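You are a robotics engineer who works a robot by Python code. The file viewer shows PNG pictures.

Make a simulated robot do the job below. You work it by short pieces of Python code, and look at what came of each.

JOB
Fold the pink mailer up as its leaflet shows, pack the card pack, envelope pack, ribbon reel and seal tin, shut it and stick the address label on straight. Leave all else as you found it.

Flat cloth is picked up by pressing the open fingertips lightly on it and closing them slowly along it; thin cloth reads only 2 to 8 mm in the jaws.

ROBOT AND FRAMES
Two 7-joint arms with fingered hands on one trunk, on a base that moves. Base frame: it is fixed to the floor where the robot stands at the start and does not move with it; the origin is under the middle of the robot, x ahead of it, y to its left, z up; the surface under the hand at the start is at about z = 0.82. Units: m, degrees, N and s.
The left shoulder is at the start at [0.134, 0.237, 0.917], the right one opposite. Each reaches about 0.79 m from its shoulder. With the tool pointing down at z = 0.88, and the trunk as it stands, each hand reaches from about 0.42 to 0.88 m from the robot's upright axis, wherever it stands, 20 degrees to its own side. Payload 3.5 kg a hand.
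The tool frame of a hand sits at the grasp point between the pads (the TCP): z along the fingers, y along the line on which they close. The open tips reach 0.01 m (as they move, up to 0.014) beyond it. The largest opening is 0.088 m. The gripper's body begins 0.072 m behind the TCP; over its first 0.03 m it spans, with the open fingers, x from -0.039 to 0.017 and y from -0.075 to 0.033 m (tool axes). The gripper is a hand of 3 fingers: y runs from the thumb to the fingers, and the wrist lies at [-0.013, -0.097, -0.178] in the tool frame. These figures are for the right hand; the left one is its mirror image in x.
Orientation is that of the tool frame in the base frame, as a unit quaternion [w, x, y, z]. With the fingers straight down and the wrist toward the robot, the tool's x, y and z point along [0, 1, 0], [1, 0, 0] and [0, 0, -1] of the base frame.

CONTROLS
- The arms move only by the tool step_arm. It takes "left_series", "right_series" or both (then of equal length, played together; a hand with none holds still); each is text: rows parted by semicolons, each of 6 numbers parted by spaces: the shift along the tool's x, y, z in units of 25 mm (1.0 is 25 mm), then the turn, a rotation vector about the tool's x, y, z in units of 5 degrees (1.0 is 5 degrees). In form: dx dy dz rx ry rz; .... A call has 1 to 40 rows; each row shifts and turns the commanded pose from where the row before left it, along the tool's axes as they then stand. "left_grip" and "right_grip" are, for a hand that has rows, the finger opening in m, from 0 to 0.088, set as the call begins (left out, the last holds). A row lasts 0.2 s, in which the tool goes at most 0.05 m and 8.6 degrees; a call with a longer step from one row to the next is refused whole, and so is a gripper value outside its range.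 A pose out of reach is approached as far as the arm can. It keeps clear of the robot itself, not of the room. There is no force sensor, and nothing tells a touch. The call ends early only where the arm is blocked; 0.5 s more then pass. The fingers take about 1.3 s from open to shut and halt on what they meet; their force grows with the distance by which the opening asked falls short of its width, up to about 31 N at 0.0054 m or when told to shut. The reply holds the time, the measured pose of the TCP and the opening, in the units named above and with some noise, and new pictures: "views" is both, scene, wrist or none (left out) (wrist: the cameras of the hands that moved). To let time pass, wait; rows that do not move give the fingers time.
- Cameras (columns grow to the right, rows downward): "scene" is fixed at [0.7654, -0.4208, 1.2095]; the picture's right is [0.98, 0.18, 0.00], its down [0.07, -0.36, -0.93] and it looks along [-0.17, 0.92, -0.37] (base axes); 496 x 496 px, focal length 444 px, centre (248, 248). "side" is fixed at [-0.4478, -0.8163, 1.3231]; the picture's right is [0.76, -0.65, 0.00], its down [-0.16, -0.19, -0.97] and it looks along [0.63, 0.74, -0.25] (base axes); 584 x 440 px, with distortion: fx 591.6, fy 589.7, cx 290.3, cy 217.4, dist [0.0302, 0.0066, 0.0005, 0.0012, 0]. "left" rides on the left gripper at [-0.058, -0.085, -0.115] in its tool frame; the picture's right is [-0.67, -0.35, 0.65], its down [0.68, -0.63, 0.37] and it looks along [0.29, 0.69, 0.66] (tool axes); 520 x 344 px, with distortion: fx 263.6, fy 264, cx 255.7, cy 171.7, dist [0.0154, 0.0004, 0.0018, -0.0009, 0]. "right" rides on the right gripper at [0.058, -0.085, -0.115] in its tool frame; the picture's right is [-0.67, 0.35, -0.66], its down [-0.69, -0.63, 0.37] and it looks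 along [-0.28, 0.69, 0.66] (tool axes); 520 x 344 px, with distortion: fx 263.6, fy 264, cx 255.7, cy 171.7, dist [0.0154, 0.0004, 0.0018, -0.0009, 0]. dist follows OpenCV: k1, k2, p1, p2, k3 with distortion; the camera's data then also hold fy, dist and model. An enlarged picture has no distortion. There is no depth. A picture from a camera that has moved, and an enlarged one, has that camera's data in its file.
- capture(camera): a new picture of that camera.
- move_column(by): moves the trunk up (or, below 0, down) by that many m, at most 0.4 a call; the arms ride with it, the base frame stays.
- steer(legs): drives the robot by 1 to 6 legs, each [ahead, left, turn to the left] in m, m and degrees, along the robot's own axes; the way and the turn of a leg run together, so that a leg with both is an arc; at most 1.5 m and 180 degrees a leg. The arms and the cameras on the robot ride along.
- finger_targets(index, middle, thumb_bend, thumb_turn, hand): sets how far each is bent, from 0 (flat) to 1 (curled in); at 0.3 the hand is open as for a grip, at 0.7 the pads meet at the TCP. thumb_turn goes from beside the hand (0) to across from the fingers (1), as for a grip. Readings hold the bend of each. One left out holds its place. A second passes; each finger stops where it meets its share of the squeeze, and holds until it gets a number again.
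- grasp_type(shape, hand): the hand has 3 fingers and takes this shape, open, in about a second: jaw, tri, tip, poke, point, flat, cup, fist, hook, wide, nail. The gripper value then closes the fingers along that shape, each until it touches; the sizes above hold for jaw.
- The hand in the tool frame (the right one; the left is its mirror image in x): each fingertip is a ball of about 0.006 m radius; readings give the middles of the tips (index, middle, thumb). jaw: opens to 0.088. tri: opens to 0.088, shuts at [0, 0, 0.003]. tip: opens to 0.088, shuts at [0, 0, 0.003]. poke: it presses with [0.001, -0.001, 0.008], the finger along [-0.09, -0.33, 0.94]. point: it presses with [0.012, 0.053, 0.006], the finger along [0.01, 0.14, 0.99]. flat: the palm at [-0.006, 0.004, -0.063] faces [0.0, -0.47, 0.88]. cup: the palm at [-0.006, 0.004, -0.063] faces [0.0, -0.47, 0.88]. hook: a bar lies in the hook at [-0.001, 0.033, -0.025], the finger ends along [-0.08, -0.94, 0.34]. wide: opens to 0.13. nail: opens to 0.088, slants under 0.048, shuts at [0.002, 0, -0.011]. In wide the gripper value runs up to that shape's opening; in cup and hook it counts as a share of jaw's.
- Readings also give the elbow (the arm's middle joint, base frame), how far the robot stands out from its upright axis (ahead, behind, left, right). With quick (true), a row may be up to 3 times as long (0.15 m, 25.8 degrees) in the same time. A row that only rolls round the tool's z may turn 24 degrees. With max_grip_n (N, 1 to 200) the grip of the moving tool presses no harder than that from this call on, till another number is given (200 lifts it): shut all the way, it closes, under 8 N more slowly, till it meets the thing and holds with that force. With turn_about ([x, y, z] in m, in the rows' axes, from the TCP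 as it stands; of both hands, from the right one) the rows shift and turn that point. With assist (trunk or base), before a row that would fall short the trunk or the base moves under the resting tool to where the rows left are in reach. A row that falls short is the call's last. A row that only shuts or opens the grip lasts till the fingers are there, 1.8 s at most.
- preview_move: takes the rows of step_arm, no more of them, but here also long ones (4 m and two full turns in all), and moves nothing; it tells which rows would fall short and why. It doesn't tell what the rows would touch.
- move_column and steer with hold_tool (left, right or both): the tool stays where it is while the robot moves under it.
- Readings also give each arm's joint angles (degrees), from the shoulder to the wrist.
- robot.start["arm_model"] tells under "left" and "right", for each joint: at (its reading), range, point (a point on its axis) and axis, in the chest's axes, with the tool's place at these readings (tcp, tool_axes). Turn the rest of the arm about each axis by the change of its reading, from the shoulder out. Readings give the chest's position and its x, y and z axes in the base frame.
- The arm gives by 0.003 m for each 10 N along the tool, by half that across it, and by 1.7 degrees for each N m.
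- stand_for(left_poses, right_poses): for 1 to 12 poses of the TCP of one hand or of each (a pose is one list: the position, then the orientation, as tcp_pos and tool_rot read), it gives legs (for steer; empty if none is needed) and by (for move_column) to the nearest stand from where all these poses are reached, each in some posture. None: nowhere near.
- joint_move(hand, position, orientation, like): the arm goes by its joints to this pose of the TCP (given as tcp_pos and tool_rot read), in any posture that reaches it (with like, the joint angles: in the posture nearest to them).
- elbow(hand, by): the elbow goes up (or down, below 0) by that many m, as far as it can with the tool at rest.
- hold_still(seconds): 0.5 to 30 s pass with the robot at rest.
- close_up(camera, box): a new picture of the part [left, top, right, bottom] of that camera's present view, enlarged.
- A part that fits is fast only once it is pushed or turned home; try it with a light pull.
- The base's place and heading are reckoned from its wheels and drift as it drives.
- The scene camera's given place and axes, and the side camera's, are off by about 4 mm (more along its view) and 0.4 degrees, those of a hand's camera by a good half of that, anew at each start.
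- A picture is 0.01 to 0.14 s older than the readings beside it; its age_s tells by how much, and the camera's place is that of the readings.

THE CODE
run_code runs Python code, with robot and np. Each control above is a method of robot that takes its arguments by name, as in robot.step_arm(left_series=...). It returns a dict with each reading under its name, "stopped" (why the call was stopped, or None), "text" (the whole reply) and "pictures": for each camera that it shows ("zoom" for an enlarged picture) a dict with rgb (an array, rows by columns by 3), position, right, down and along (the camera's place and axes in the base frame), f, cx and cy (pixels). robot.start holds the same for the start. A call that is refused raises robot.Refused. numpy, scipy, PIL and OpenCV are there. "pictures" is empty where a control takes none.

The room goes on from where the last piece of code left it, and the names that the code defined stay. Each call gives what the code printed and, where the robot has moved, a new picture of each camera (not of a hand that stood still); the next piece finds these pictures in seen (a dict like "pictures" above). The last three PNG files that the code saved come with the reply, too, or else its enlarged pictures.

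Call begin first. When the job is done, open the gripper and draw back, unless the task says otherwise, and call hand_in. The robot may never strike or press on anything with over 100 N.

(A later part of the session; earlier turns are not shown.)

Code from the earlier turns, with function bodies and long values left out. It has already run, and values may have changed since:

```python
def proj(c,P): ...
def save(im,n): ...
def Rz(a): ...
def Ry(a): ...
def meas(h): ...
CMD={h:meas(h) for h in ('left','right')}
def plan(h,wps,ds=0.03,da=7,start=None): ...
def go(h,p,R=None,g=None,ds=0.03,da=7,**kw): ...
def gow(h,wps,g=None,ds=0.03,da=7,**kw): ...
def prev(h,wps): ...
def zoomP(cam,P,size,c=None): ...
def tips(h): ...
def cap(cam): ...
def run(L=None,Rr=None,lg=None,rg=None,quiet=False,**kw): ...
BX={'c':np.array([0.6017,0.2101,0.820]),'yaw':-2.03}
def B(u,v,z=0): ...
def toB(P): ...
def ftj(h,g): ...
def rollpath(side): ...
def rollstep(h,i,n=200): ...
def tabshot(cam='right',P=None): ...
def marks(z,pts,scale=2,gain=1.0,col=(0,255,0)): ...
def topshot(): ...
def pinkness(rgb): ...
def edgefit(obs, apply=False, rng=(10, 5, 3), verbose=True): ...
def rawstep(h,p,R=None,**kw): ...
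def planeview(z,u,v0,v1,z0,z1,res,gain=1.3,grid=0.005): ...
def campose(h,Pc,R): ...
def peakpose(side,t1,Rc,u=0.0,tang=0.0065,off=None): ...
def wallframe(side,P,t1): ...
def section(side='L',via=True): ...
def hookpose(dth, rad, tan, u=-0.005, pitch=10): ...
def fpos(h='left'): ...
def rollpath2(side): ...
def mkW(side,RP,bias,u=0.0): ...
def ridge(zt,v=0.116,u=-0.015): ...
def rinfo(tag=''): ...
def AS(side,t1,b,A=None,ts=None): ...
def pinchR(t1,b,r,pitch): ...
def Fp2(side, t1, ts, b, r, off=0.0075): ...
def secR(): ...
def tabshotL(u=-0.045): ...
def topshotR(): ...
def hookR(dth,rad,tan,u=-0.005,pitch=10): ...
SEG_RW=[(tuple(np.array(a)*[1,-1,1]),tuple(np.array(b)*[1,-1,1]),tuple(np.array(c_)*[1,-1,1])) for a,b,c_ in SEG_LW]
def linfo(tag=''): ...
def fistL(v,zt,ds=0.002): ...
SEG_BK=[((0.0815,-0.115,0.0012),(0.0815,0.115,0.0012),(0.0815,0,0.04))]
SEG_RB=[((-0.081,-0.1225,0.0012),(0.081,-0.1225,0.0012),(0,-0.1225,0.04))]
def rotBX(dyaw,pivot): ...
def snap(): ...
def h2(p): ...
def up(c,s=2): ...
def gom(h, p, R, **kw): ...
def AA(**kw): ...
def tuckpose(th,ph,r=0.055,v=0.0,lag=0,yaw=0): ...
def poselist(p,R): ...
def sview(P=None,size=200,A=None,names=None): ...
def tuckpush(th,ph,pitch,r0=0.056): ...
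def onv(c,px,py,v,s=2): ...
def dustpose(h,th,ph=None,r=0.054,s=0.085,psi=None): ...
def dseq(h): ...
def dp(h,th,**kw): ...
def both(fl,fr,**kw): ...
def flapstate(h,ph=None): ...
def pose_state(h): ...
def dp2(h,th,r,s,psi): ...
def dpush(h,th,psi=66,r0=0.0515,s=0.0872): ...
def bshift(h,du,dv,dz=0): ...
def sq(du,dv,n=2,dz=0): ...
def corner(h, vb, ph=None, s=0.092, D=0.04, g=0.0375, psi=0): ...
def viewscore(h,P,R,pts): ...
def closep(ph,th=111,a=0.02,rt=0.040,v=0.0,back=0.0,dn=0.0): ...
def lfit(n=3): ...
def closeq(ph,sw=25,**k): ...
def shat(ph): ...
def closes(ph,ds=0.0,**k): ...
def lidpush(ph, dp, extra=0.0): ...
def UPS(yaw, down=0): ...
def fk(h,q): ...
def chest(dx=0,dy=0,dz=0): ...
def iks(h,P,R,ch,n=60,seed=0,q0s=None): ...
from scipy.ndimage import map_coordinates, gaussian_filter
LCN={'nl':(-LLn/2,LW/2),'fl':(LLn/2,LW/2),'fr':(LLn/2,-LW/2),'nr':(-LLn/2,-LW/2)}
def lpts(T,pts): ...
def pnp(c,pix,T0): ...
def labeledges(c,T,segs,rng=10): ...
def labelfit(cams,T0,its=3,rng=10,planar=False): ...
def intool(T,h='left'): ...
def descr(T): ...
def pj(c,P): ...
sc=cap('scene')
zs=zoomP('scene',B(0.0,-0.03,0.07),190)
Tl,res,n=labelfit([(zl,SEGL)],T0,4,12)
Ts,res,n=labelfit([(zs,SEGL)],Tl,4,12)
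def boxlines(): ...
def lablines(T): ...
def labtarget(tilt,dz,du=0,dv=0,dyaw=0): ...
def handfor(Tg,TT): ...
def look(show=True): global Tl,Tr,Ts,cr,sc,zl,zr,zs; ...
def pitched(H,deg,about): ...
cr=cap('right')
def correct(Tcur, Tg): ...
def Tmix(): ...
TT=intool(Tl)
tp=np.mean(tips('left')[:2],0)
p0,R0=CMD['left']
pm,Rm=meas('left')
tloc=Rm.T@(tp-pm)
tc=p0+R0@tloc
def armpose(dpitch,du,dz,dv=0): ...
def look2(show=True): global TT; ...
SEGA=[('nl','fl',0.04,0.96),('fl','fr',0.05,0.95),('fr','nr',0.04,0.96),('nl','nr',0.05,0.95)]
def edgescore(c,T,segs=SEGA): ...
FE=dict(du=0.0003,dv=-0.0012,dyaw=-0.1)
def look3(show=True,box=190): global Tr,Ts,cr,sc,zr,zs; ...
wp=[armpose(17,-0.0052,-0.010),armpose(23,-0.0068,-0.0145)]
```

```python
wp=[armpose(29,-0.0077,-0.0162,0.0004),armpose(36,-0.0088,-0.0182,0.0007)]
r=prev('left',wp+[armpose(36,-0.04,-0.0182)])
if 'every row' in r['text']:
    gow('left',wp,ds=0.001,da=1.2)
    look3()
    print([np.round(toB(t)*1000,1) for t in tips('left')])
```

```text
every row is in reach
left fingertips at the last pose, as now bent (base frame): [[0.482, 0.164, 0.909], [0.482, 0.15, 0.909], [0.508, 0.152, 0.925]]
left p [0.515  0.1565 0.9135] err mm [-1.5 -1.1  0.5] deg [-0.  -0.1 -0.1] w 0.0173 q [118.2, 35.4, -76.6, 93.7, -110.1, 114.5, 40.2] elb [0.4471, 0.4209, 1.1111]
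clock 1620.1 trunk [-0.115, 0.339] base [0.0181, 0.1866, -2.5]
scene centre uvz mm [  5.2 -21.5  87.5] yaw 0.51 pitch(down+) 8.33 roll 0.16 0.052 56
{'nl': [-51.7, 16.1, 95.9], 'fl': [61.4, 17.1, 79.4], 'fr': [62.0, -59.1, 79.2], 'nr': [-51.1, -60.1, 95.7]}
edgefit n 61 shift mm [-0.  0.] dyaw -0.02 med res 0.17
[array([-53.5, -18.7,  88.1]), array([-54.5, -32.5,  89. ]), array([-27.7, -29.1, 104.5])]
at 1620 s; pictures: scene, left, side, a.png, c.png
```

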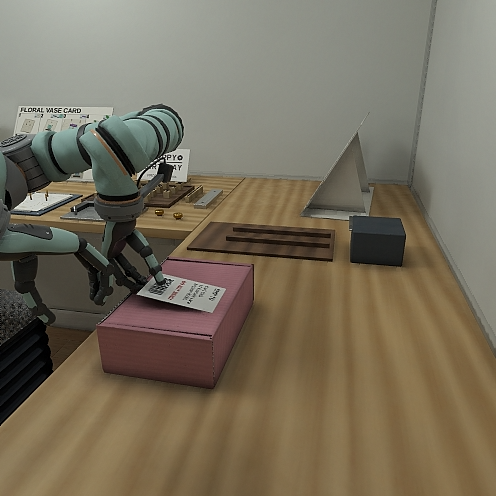

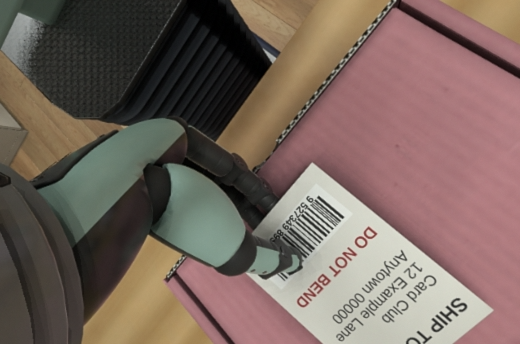

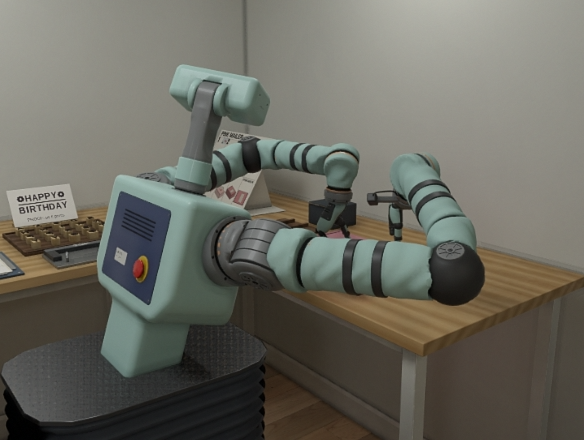

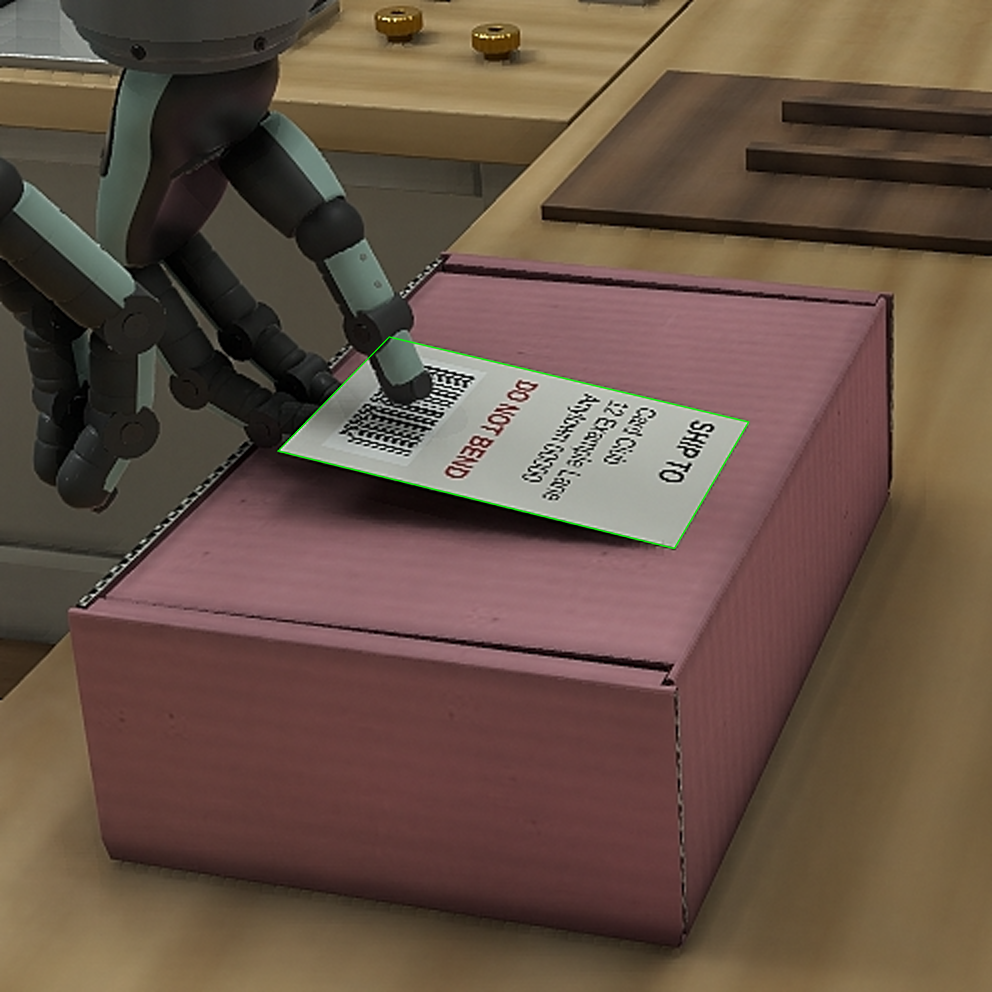

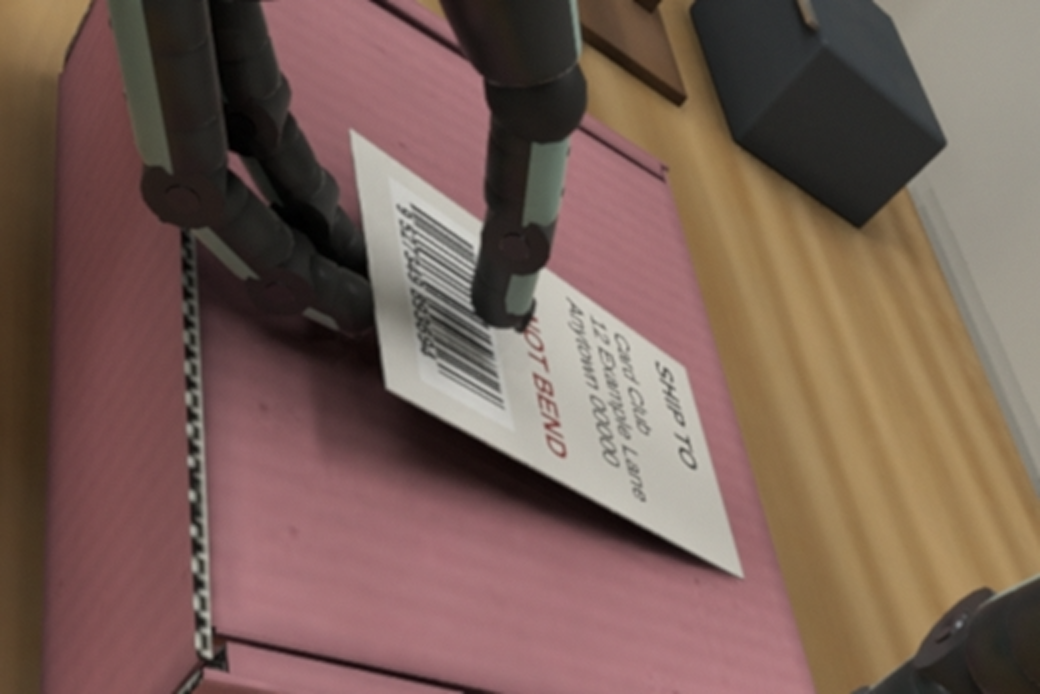

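```python
wp=[armpose(36,-0.0094,-0.0182,0.0018),armpose(36,-0.0112,-0.0186,0.0018)]
gow('left',wp,ds=0.0005,da=1.2)
FE['du']=0.002
look3()
print([np.round(toB(t)*1000,1) for t in tips('left')])
```

```text
left p [0.5134 0.1585 0.9138] err mm [-0.7 -0.3  1.2] deg [-0.1 -0.  -0.3] w 0.0173 q [118.1, 35.6, -76.4, 94.3, -110.1, 114.4, 40.5] elb [0.446, 0.4223, 1.1104]
clock 1621.8 trunk [-0.115, 0.339] base [0.0181, 0.1866, -2.5]
scene centre uvz mm [  4.9 -21.4  87.8] yaw 0.09 pitch(down+) 8.40 roll 0.15 0.04 56
{'nl': [-51.7, 16.6, 96.3], 'fl': [61.4, 16.8, 79.6], 'fr': [61.5, -59.4, 79.4], 'nr': [-51.6, -59.6, 96.1]}
edgefit n 62 shift mm [-0.  0.] dyaw -0.02 med res 0.21
[array([-55.2, -16.8,  88.4]), array([-56.2, -30.6,  89.3]), array([-29.4, -27.2, 104.8])]
at 1622 s; pictures: scene, side, a.png, c.png
```

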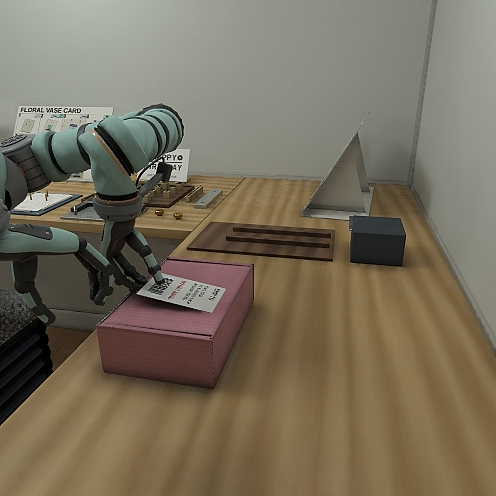

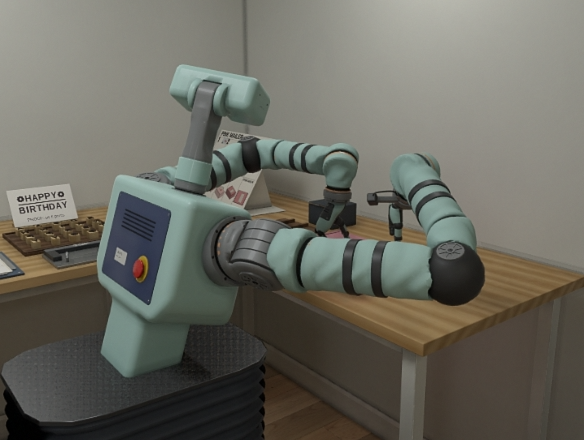

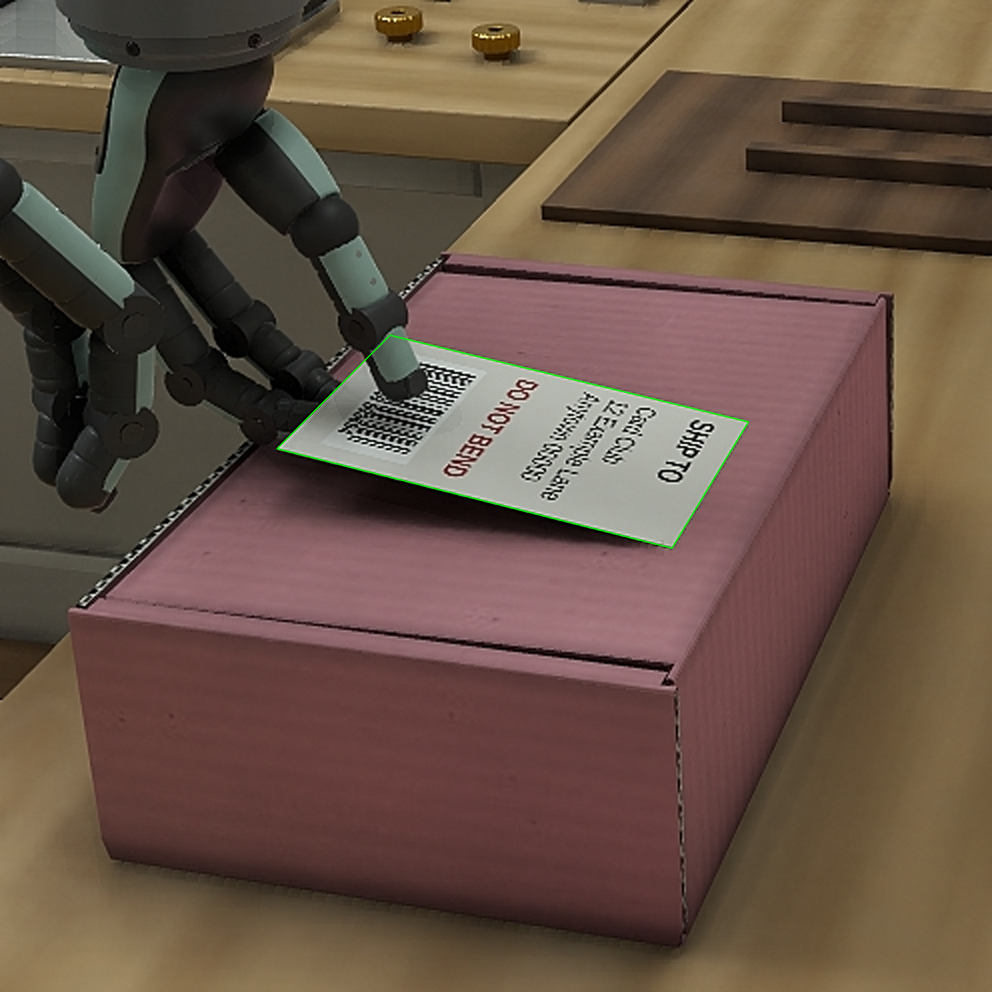

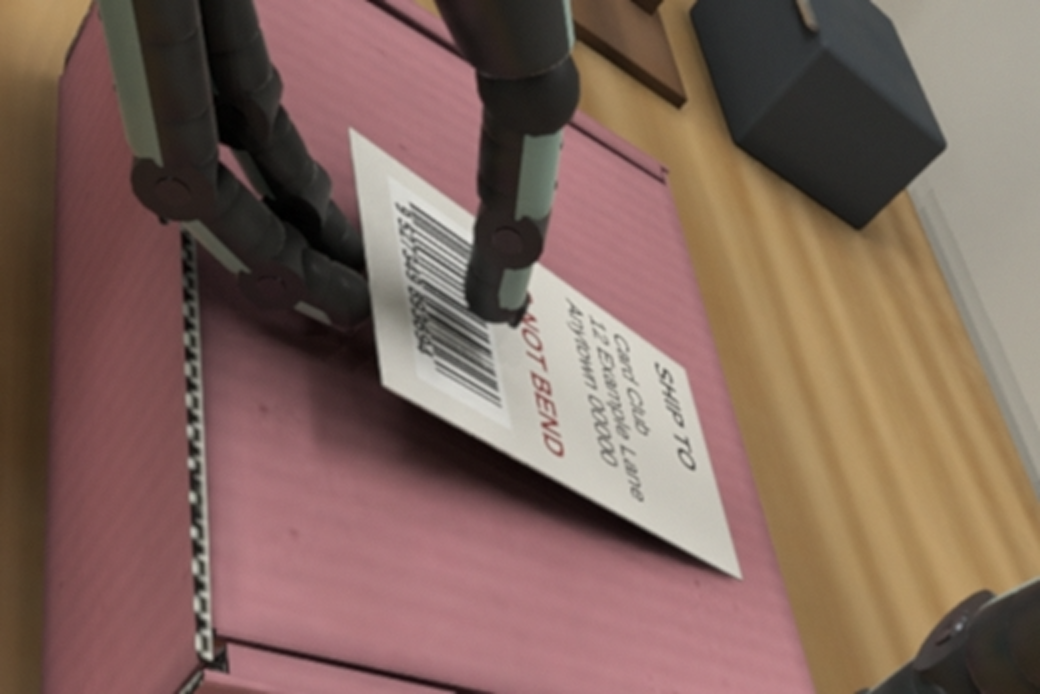

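```python
gow('left',[armpose(36,-0.0142,-0.0193,0.0018)],ds=0.0005,da=1.2)
look3()
print([np.round(toB(t)*1000,1) for t in tips('left')])
```

```text
left p [0.5103 0.1581 0.9112] err mm [-0.8 -0.8 -0.7] deg [-0.2 -0.  -0.1] w 0.0173 q [118.0, 35.6, -76.2, 95.1, -110.2, 114.3, 41.4] elb [0.4482, 0.4212, 1.1112]
clock 1623.3 trunk [-0.115, 0.339] base [0.0181, 0.1866, -2.5]
scene centre uvz mm [  8.3 -20.4  77.5] yaw 0.89 pitch(down+) -1.06 roll -0.06 0.015 56
{'nl': [-49.4, 16.8, 76.4], 'fl': [64.9, 18.5, 78.5], 'fr': [66.1, -57.7, 78.6], 'nr': [-48.2, -59.4, 76.5]}
edgefit n 62 shift mm [-0. -0.] dyaw 0.03 med res 0.16
[array([-58.3, -17.3,  85.8]), array([-59.2, -31.1,  86.7]), array([-32.4, -27.7, 102.2])]
at 1623 s; pictures: scene, left, side, a.png, c.png
```

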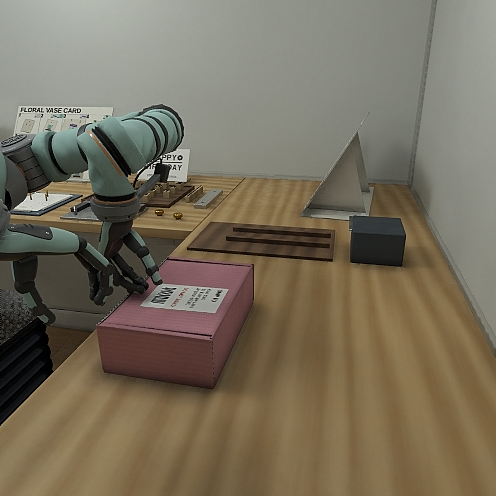

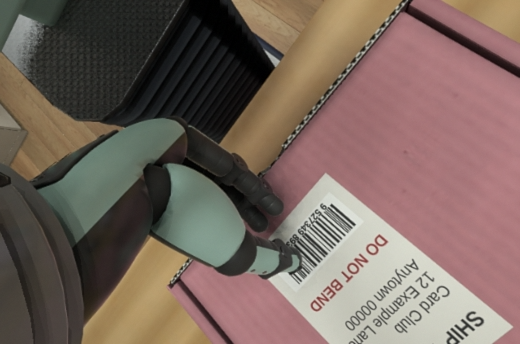

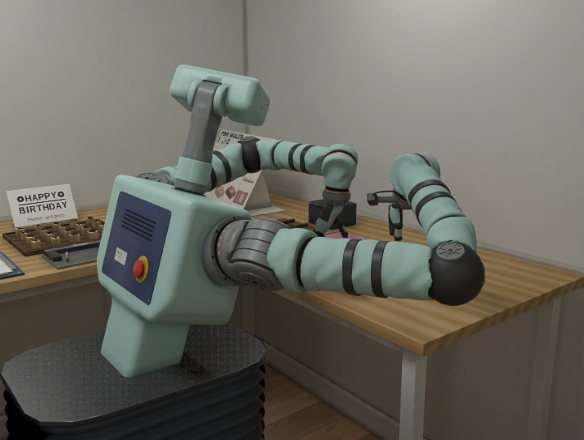

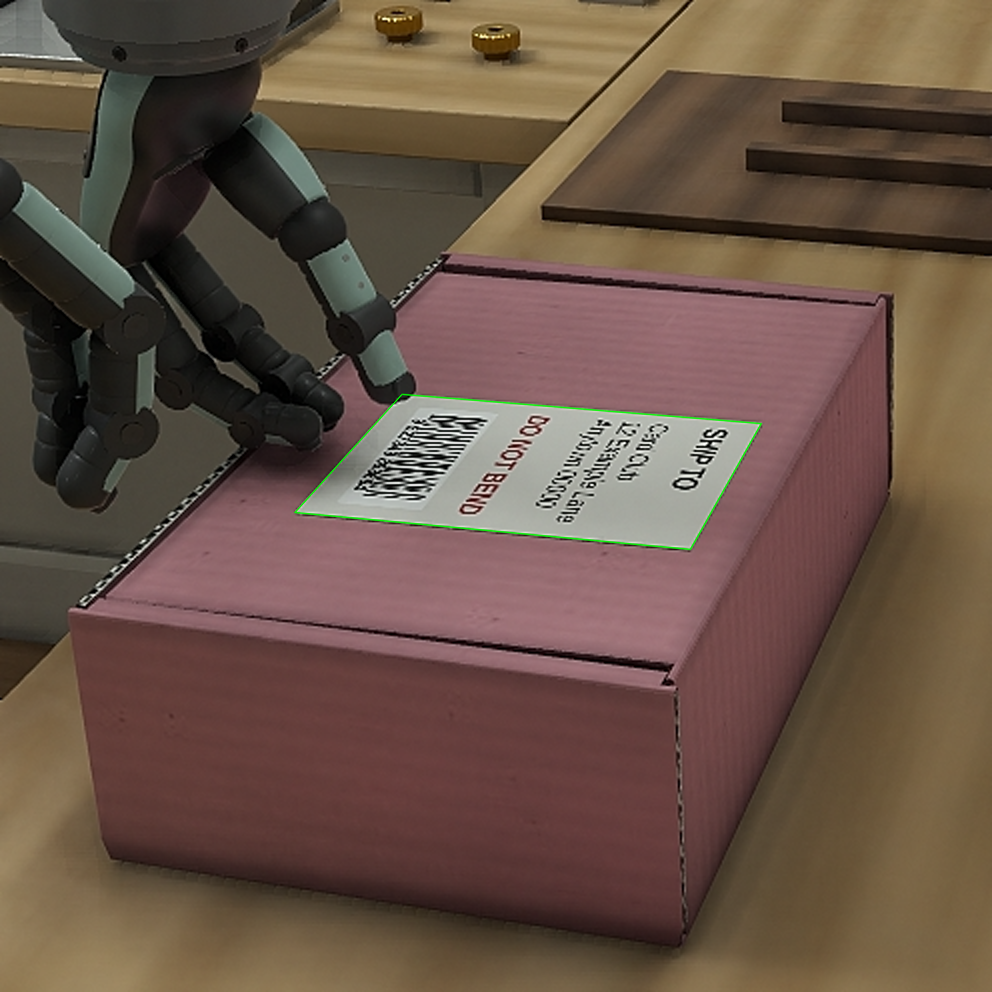

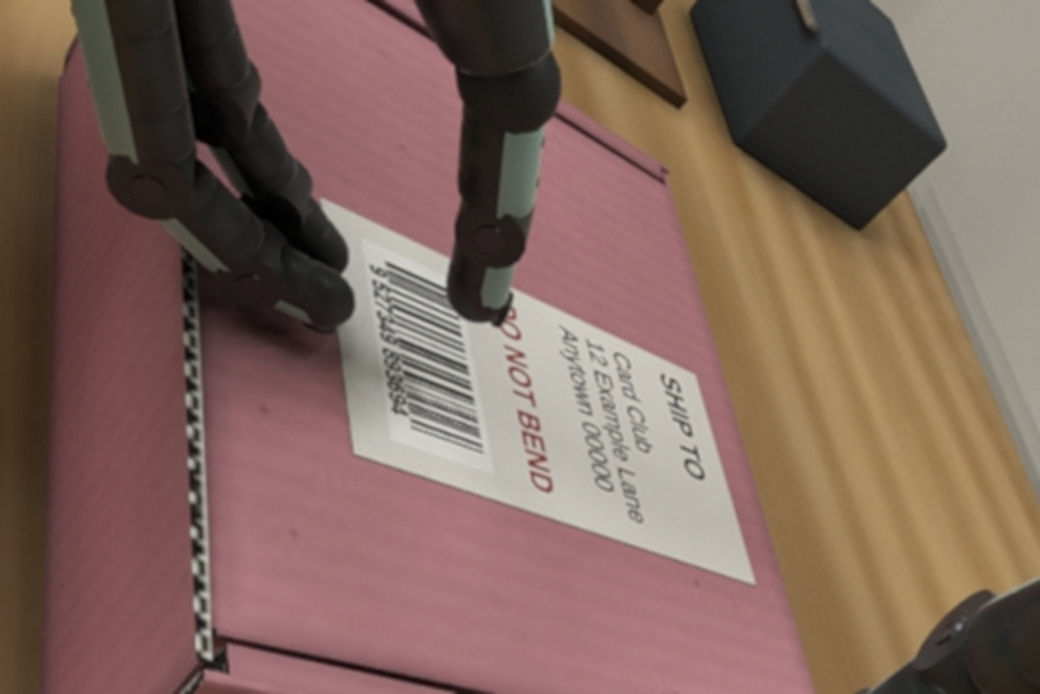

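```python
p,R=CMD['left']
lc=toB(Ts[0]); print(lc)
Rd=UPS(BX['yaw'],89)
wp=[(p+np.array([-0.002,0,0.02]),R),(B(-0.02,-0.02,0.115),UPS(BX['yaw'],72)),(B(lc[0],lc[1],0.11),Rd)]
r=prev('left',wp+[(B(lc[0],lc[1],0.083),Rd),(B(lc[0]-0.01,lc[1],0.083),Rd)])
if 'every row' in r['text']:
    gow('left',wp,ds=0.008,da=3)
    run(L=[CMD['left']]*6,lg=0.075,max_grip_n=30)
    print([np.round(toB(t)*1000,1) for t in tips('left')])
    FE.update(du=0.006,dv=0,dyaw=0.9)
    look3()
```

```text
[ 0.0083 -0.0204  0.0775]
every row is in reach
left fingertips at the last pose, as now bent (base frame): [[0.56, 0.162, 0.901], [0.561, 0.148, 0.901], [0.592, 0.153, 0.9]]
left p [0.5769 0.1552 0.9302] err mm [ 1.3 -2.1  0.2] deg [ 0.2  0.  -0.1] w 0.0173 q [125.3, 12.4, -107.1, 26.5, -100.7, 160.9, -29.9] elb [0.4292, 0.2984, 1.1004]
clock 1627.0 trunk [-0.115, 0.339] base [0.0181, 0.1866, -2.5]
left p [0.5769 0.155  0.9302] err mm [ 1.3 -2.3  0.2] deg [ 0.3 -0.2 -0.3] w 0.0758 q [125.3, 12.4, -107.0, 26.6, -100.7, 160.8, -29.8] elb [0.4292, 0.2984, 1.1004]
clock 1629.4 trunk [-0.115, 0.339] base [0.0181, 0.1866, -2.5]
[array([-33. , -17.9, 104.9]), array([-34.8, -31.4, 105.6]), array([ 53.9, -22.7, 108.2])]
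scene centre uvz mm [  8.4 -20.6  77.6] yaw 0.83 pitch(down+) -1.10 roll -0.04 0.016 56
{'nl': [-49.3, 16.6, 76.5], 'fl': [65.0, 18.3, 78.7], 'fr': [66.1, -57.9, 78.8], 'nr': [-48.2, -59.6, 76.6]}
edgefit n 61 shift mm [-0.   0.1] dyaw -0.01 med res 0.22
at 1629 s; pictures: scene, left, side, a.png, c.png
```

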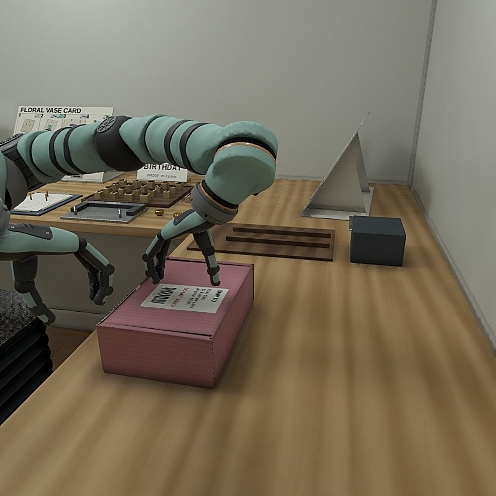

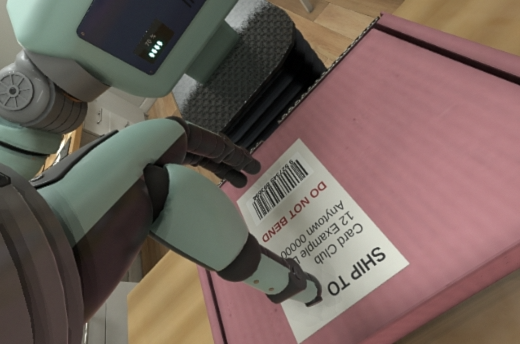

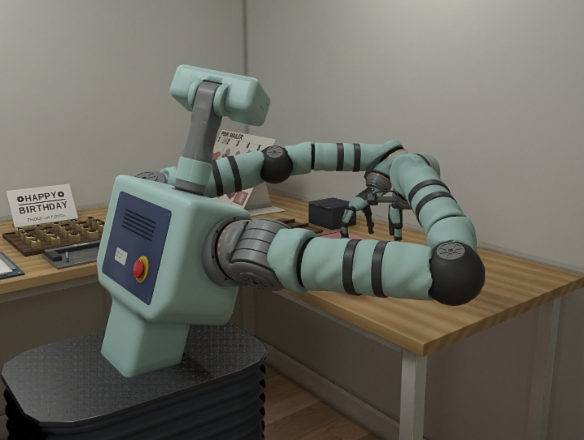

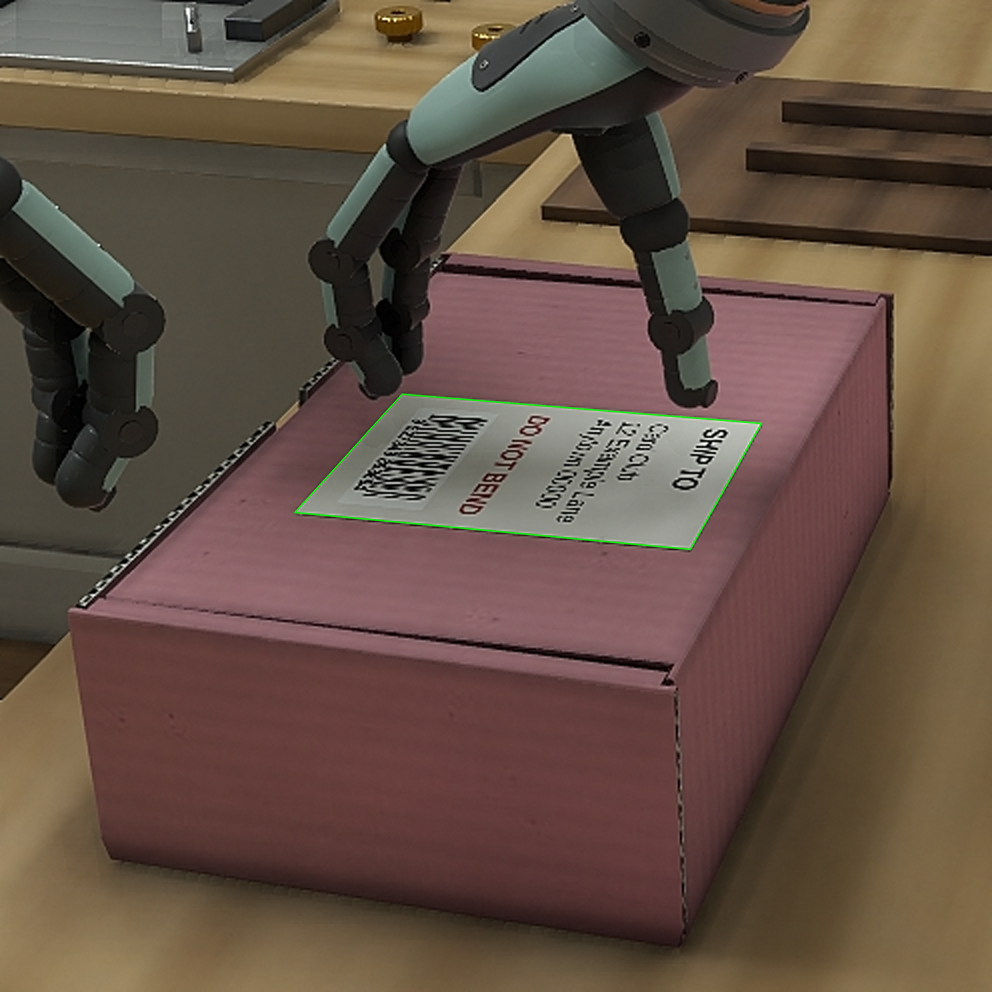

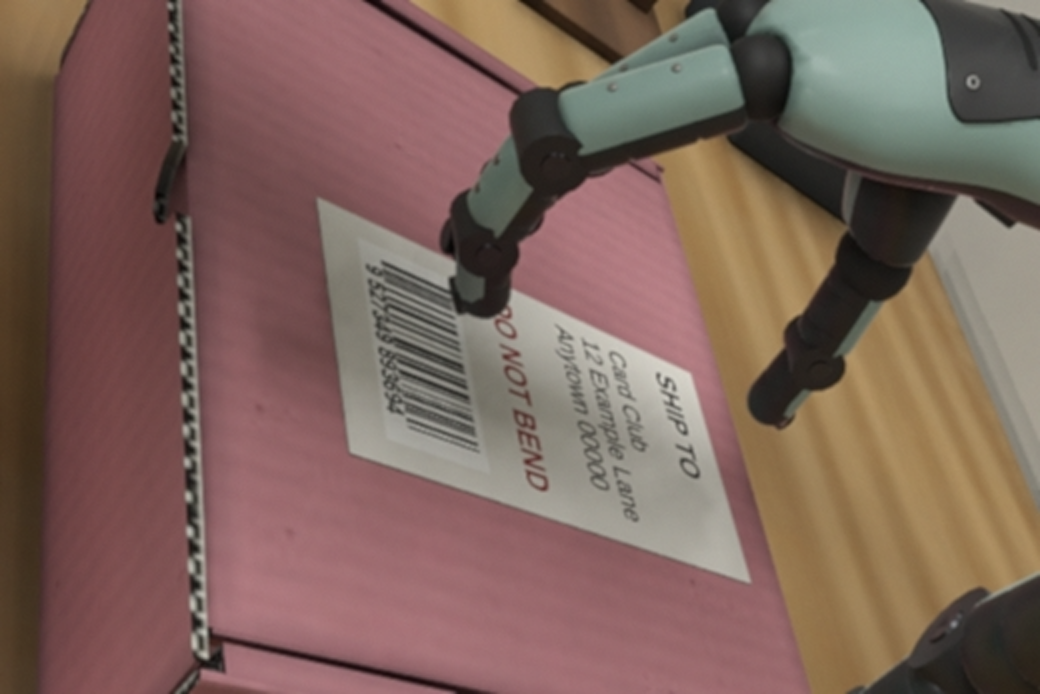

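```python
def gaps(T=None):
    T=T or Ts
    n=T[1][:,2]; return np.array([ (t-T[0])@n-0.006 for t in tips('left')])*1000
print(gaps())
Rd=UPS(BX['yaw'],89.9)
tg=B(lc[0]-0.001,lc[1]+0.003,0.110-0.0205)
r=prev('left',[(tg,Rd),(tg+np.array([-0.008,0,-0.005]),Rd)])
if 'every row' in r['text']:
    go('left',tg,Rd,ds=0.003,da=0.5)
    print(gaps()); look3()
```

```text
[22.0624 22.7916 23.7082]
every row is in reach
left fingertips at the last pose, as now bent (base frame): [[0.523, 0.166, 0.901], [0.521, 0.152, 0.902], [0.61, 0.157, 0.902]]
left p [0.5768 0.1577 0.9108] err mm [ 2.  -2.6  1.3] deg [ 0.2  0.3 -0.4] w 0.0758 q [122.9, 13.1, -104.3, 28.5, -99.7, 156.6, -25.7] elb [0.4308, 0.3063, 1.0907]
clock 1631.2 trunk [-0.115, 0.339] base [0.0181, 0.1866, -2.5]
[3.69   4.4875 3.259 ]
scene centre uvz mm [  8.4 -20.6  77.6] yaw 0.94 pitch(down+) -1.01 roll -0.09 0.039 49
{'nl': [-49.4, 16.5, 76.6], 'fl': [64.9, 18.4, 78.6], 'fr': [66.1, -57.8, 78.7], 'nr': [-48.1, -59.7, 76.7]}
edgefit n 60 shift mm [0.  0.1] dyaw -0.01 med res 0.17
at 1631 s; pictures: scene, left, side, a.png, c.png
```

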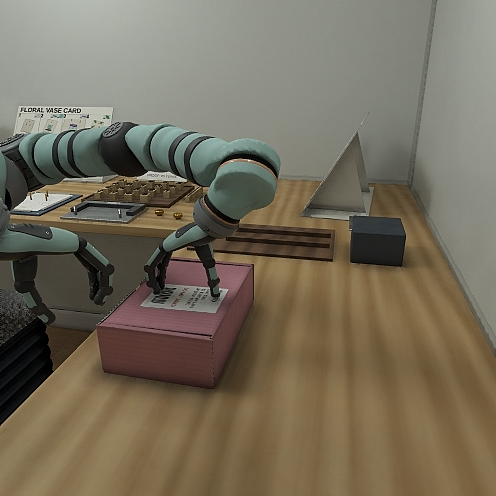

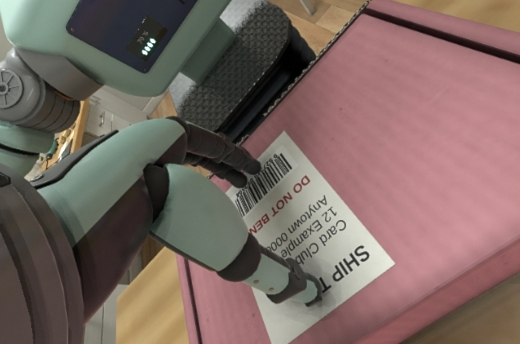

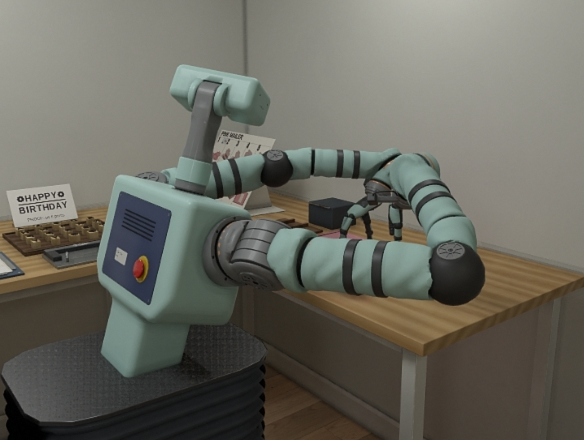

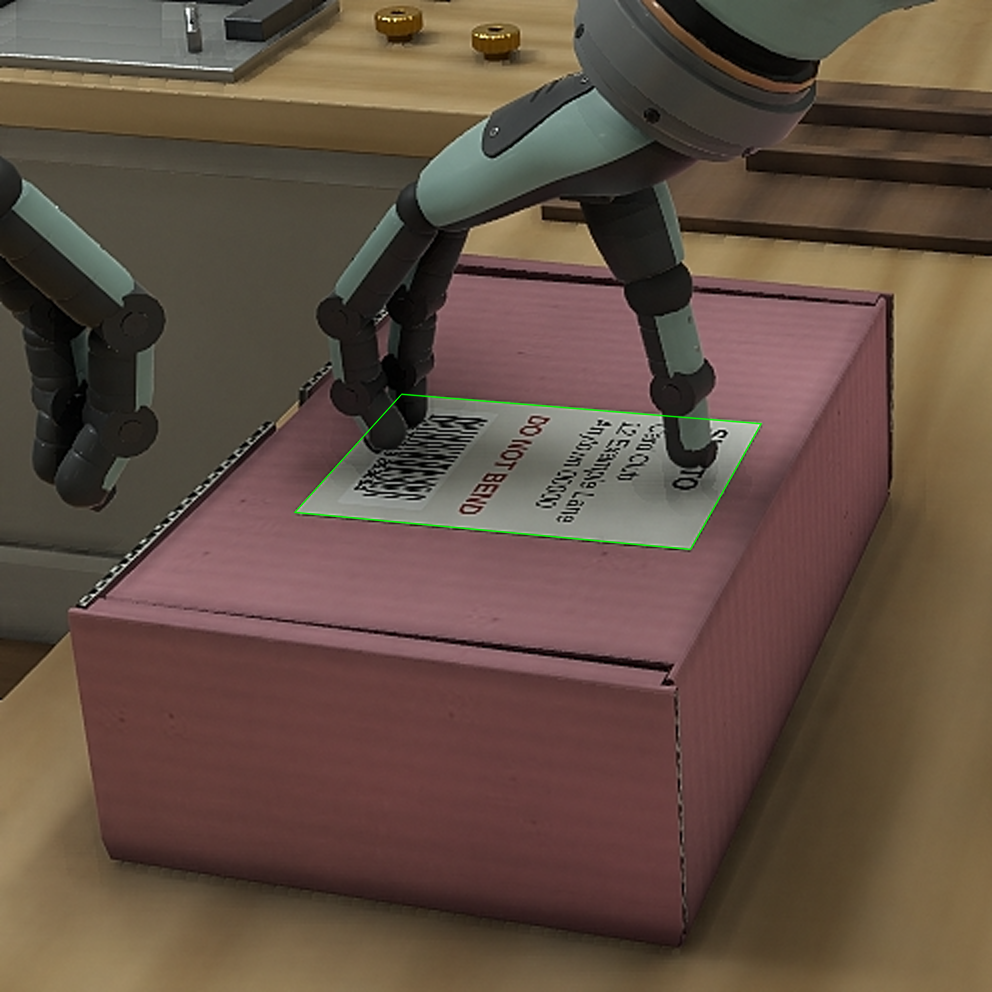

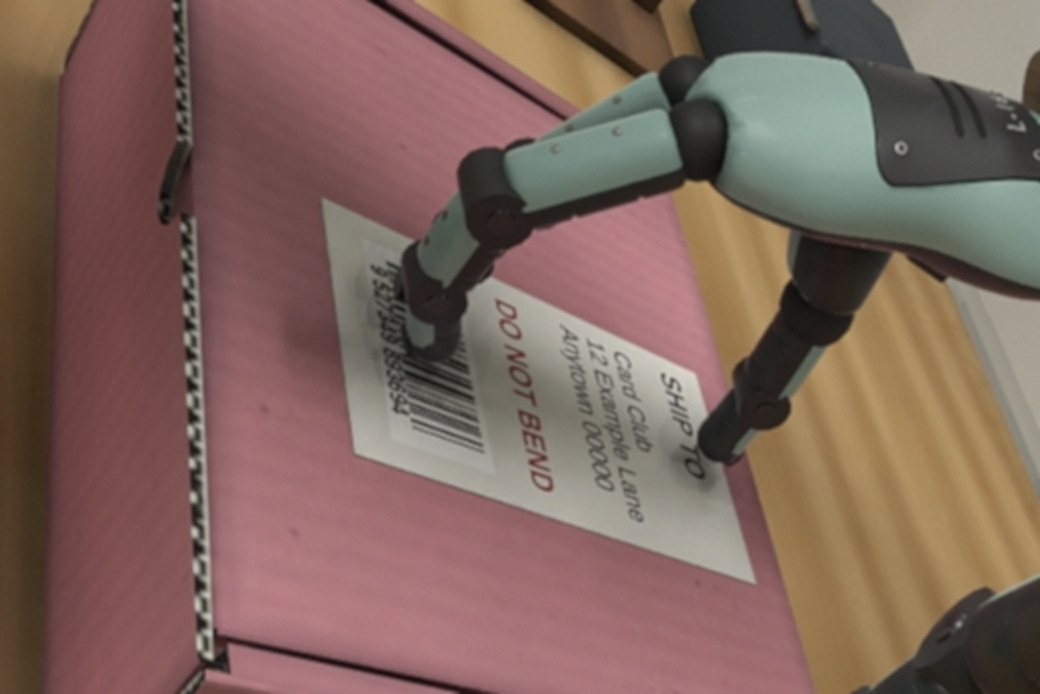

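```python
Tflat=(Ts[0].copy(),Ts[1].copy())
def flatfit():
    global Tflat,zs
    zs=zoomP('scene',B(0.0,-0.03,0.07),190)
    Tflat,res,n=labelfit([(zs,[('nl','fl',0.15,0.7),('fl','fr',0.05,0.95),('fr','nr',0.04,0.96),('nr','nl',0.05,0.5)])],Tflat,3,8,planar=True)
    q=toB(Tflat[0])*1000; yaw=np.degrees(np.arctan2(Tflat[1][1,0],Tflat[1][0,0]))-BX['yaw']
    return q[0],q[1],yaw
def stepL(du=0,dv=0,dz=0,dyaw=0,dp=0):
    p,R=CMD['left']
    Rn=Rz(dyaw)@Rz(BX['yaw'])@Ry(dp)@Rz(-BX['yaw'])@R
    return run(L=plan('left',[(p+Rz(BX['yaw'])@np.array([du,dv,dz]),Rn)],0.0007,0.5),quiet=True)
u0=flatfit(); print(u0)
stepL(dz=-0.0022,dp=-0.3); print(gaps(Tflat),np.round(toB(meas('left')[0])*1000,1),np.round(flatfit(),2))
for i in range(6):
    stepL(du=-0.0008,dz=-0.0005); f=flatfit()
    print(i,np.round(gaps(Tflat),1),np.round(toB(meas('left')[0])*1000,1),np.round(f,2))
    if abs(f[0]-u0[0])>0.35 or gaps(Tflat).min()<-0.9: break
```

```text
(np.float64(8.404303090867243), np.float64(-20.59727685169168), np.float64(0.8816537299598437))
[1.3946 2.1153 2.0609] [  8.4 -20.5  89. ] [  8.4  -20.63   0.9 ]
0 [1.5 2.2 2.2] [  8.5 -20.6  89.1] [  8.4  -20.59   0.88]
1 [1.2 1.9 1.9] [  6.9 -19.2  88.8] [  8.41 -20.6    0.87]
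2 [1.1 1.9 1.8] [  6.5 -18.3  88.7] [  8.42 -20.62   0.86]
3 [-0.2  0.5  0.4] [  4.2 -18.4  87.3] [  8.41 -20.6    0.89]
4 [-0.9  0.6 -0.6] [  0.4 -18.9  86.4] [  8.31 -20.81   1.24]
5 [-0.7  0.1 -0.3] [ -0.3 -19.4  86.6] [  8.29 -20.77   1.17]
at 1637 s; pictures: scene, left, side, 2720_zoom.png, 2722_zoom.png, 2724_zoom.png
```

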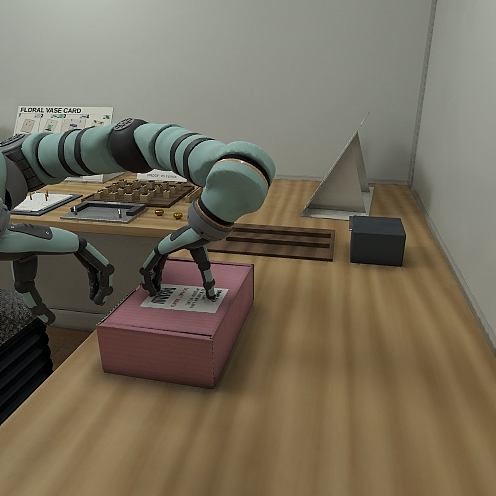

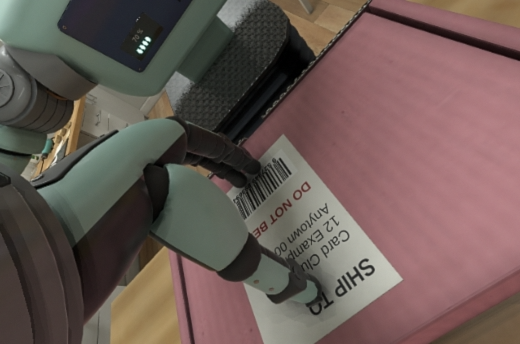

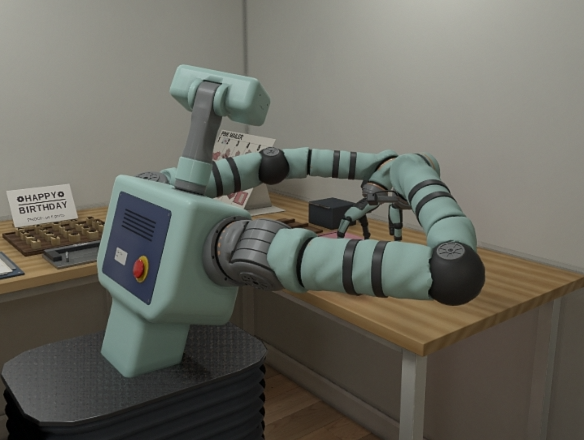

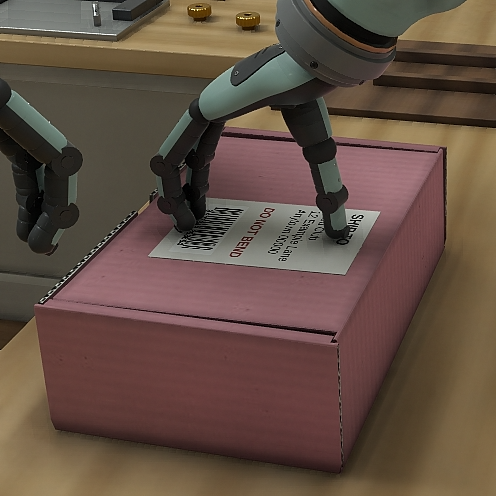

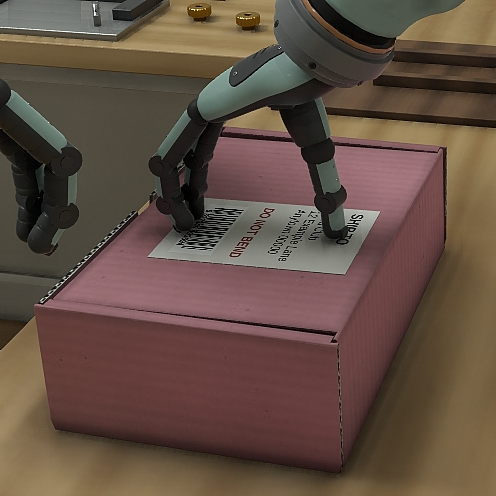

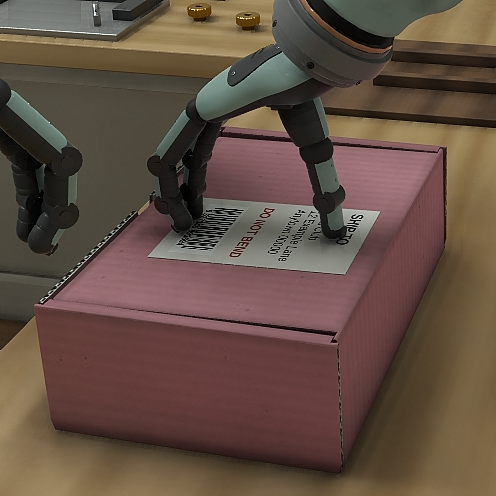

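```python
p,R=CMD['left']
go('left',p+np.array([0,0,0.012]),R,ds=0.003)
p,R=CMD['left']
go('left',B(0.017,-0.0175,toB(p)[2]),R,g=0.052,ds=0.003)
run(L=[CMD['left']]*3,quiet=True)
print(np.round(gaps(Tflat),1),np.round(toB(meas('left')[0])*1000,1),np.round(flatfit(),2))
print([np.round(toB(t)*1000,1) for t in tips('left')])
look3()
```

```text
left p [0.568  0.1595 0.9177] err mm [-2.  -1.   1.4] deg [ 0.2  0.1 -0.3] w 0.076 q [123.0, 17.2, -98.9, 36.4, -98.0, 150.7, -16.1] elb [0.4341, 0.3221, 1.0989]
clock 1638.6 trunk [-0.115, 0.339] base [0.0181, 0.1866, -2.5]
left p [0.5822 0.1587 0.9183] err mm [-2.2 -1.1  2. ] deg [ 0.1 -0.  -0.3] w 0.0467 q [124.7, 8.9, -118.5, 20.7, -95.6, 164.9, -38.6] elb [0.4242, 0.2891, 1.0906]
clock 1640.0 trunk [-0.115, 0.339] base [0.0181, 0.1866, -2.5]
[10.8 11.7 10.4] [ 14.7 -18.8  98.2] [  8.3  -20.77   1.17]
[array([-18. , -13.7,  94. ]), array([-17.2, -28. ,  94.9]), array([ 47.1, -18.9,  94.7])]
scene centre uvz mm [  8.6 -21.4  78. ] yaw 0.79 pitch(down+) -1.36 roll -0.02 0.017 53
{'nl': [-49.0, 15.9, 76.6], 'fl': [65.2, 17.5, 79.4], 'fr': [66.3, -58.7, 79.4], 'nr': [-48.0, -60.3, 76.7]}
edgefit n 61 shift mm [0. 0.] dyaw -0.01 med res 0.17
at 1641 s; pictures: scene, left, side, a.png, c.png
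```

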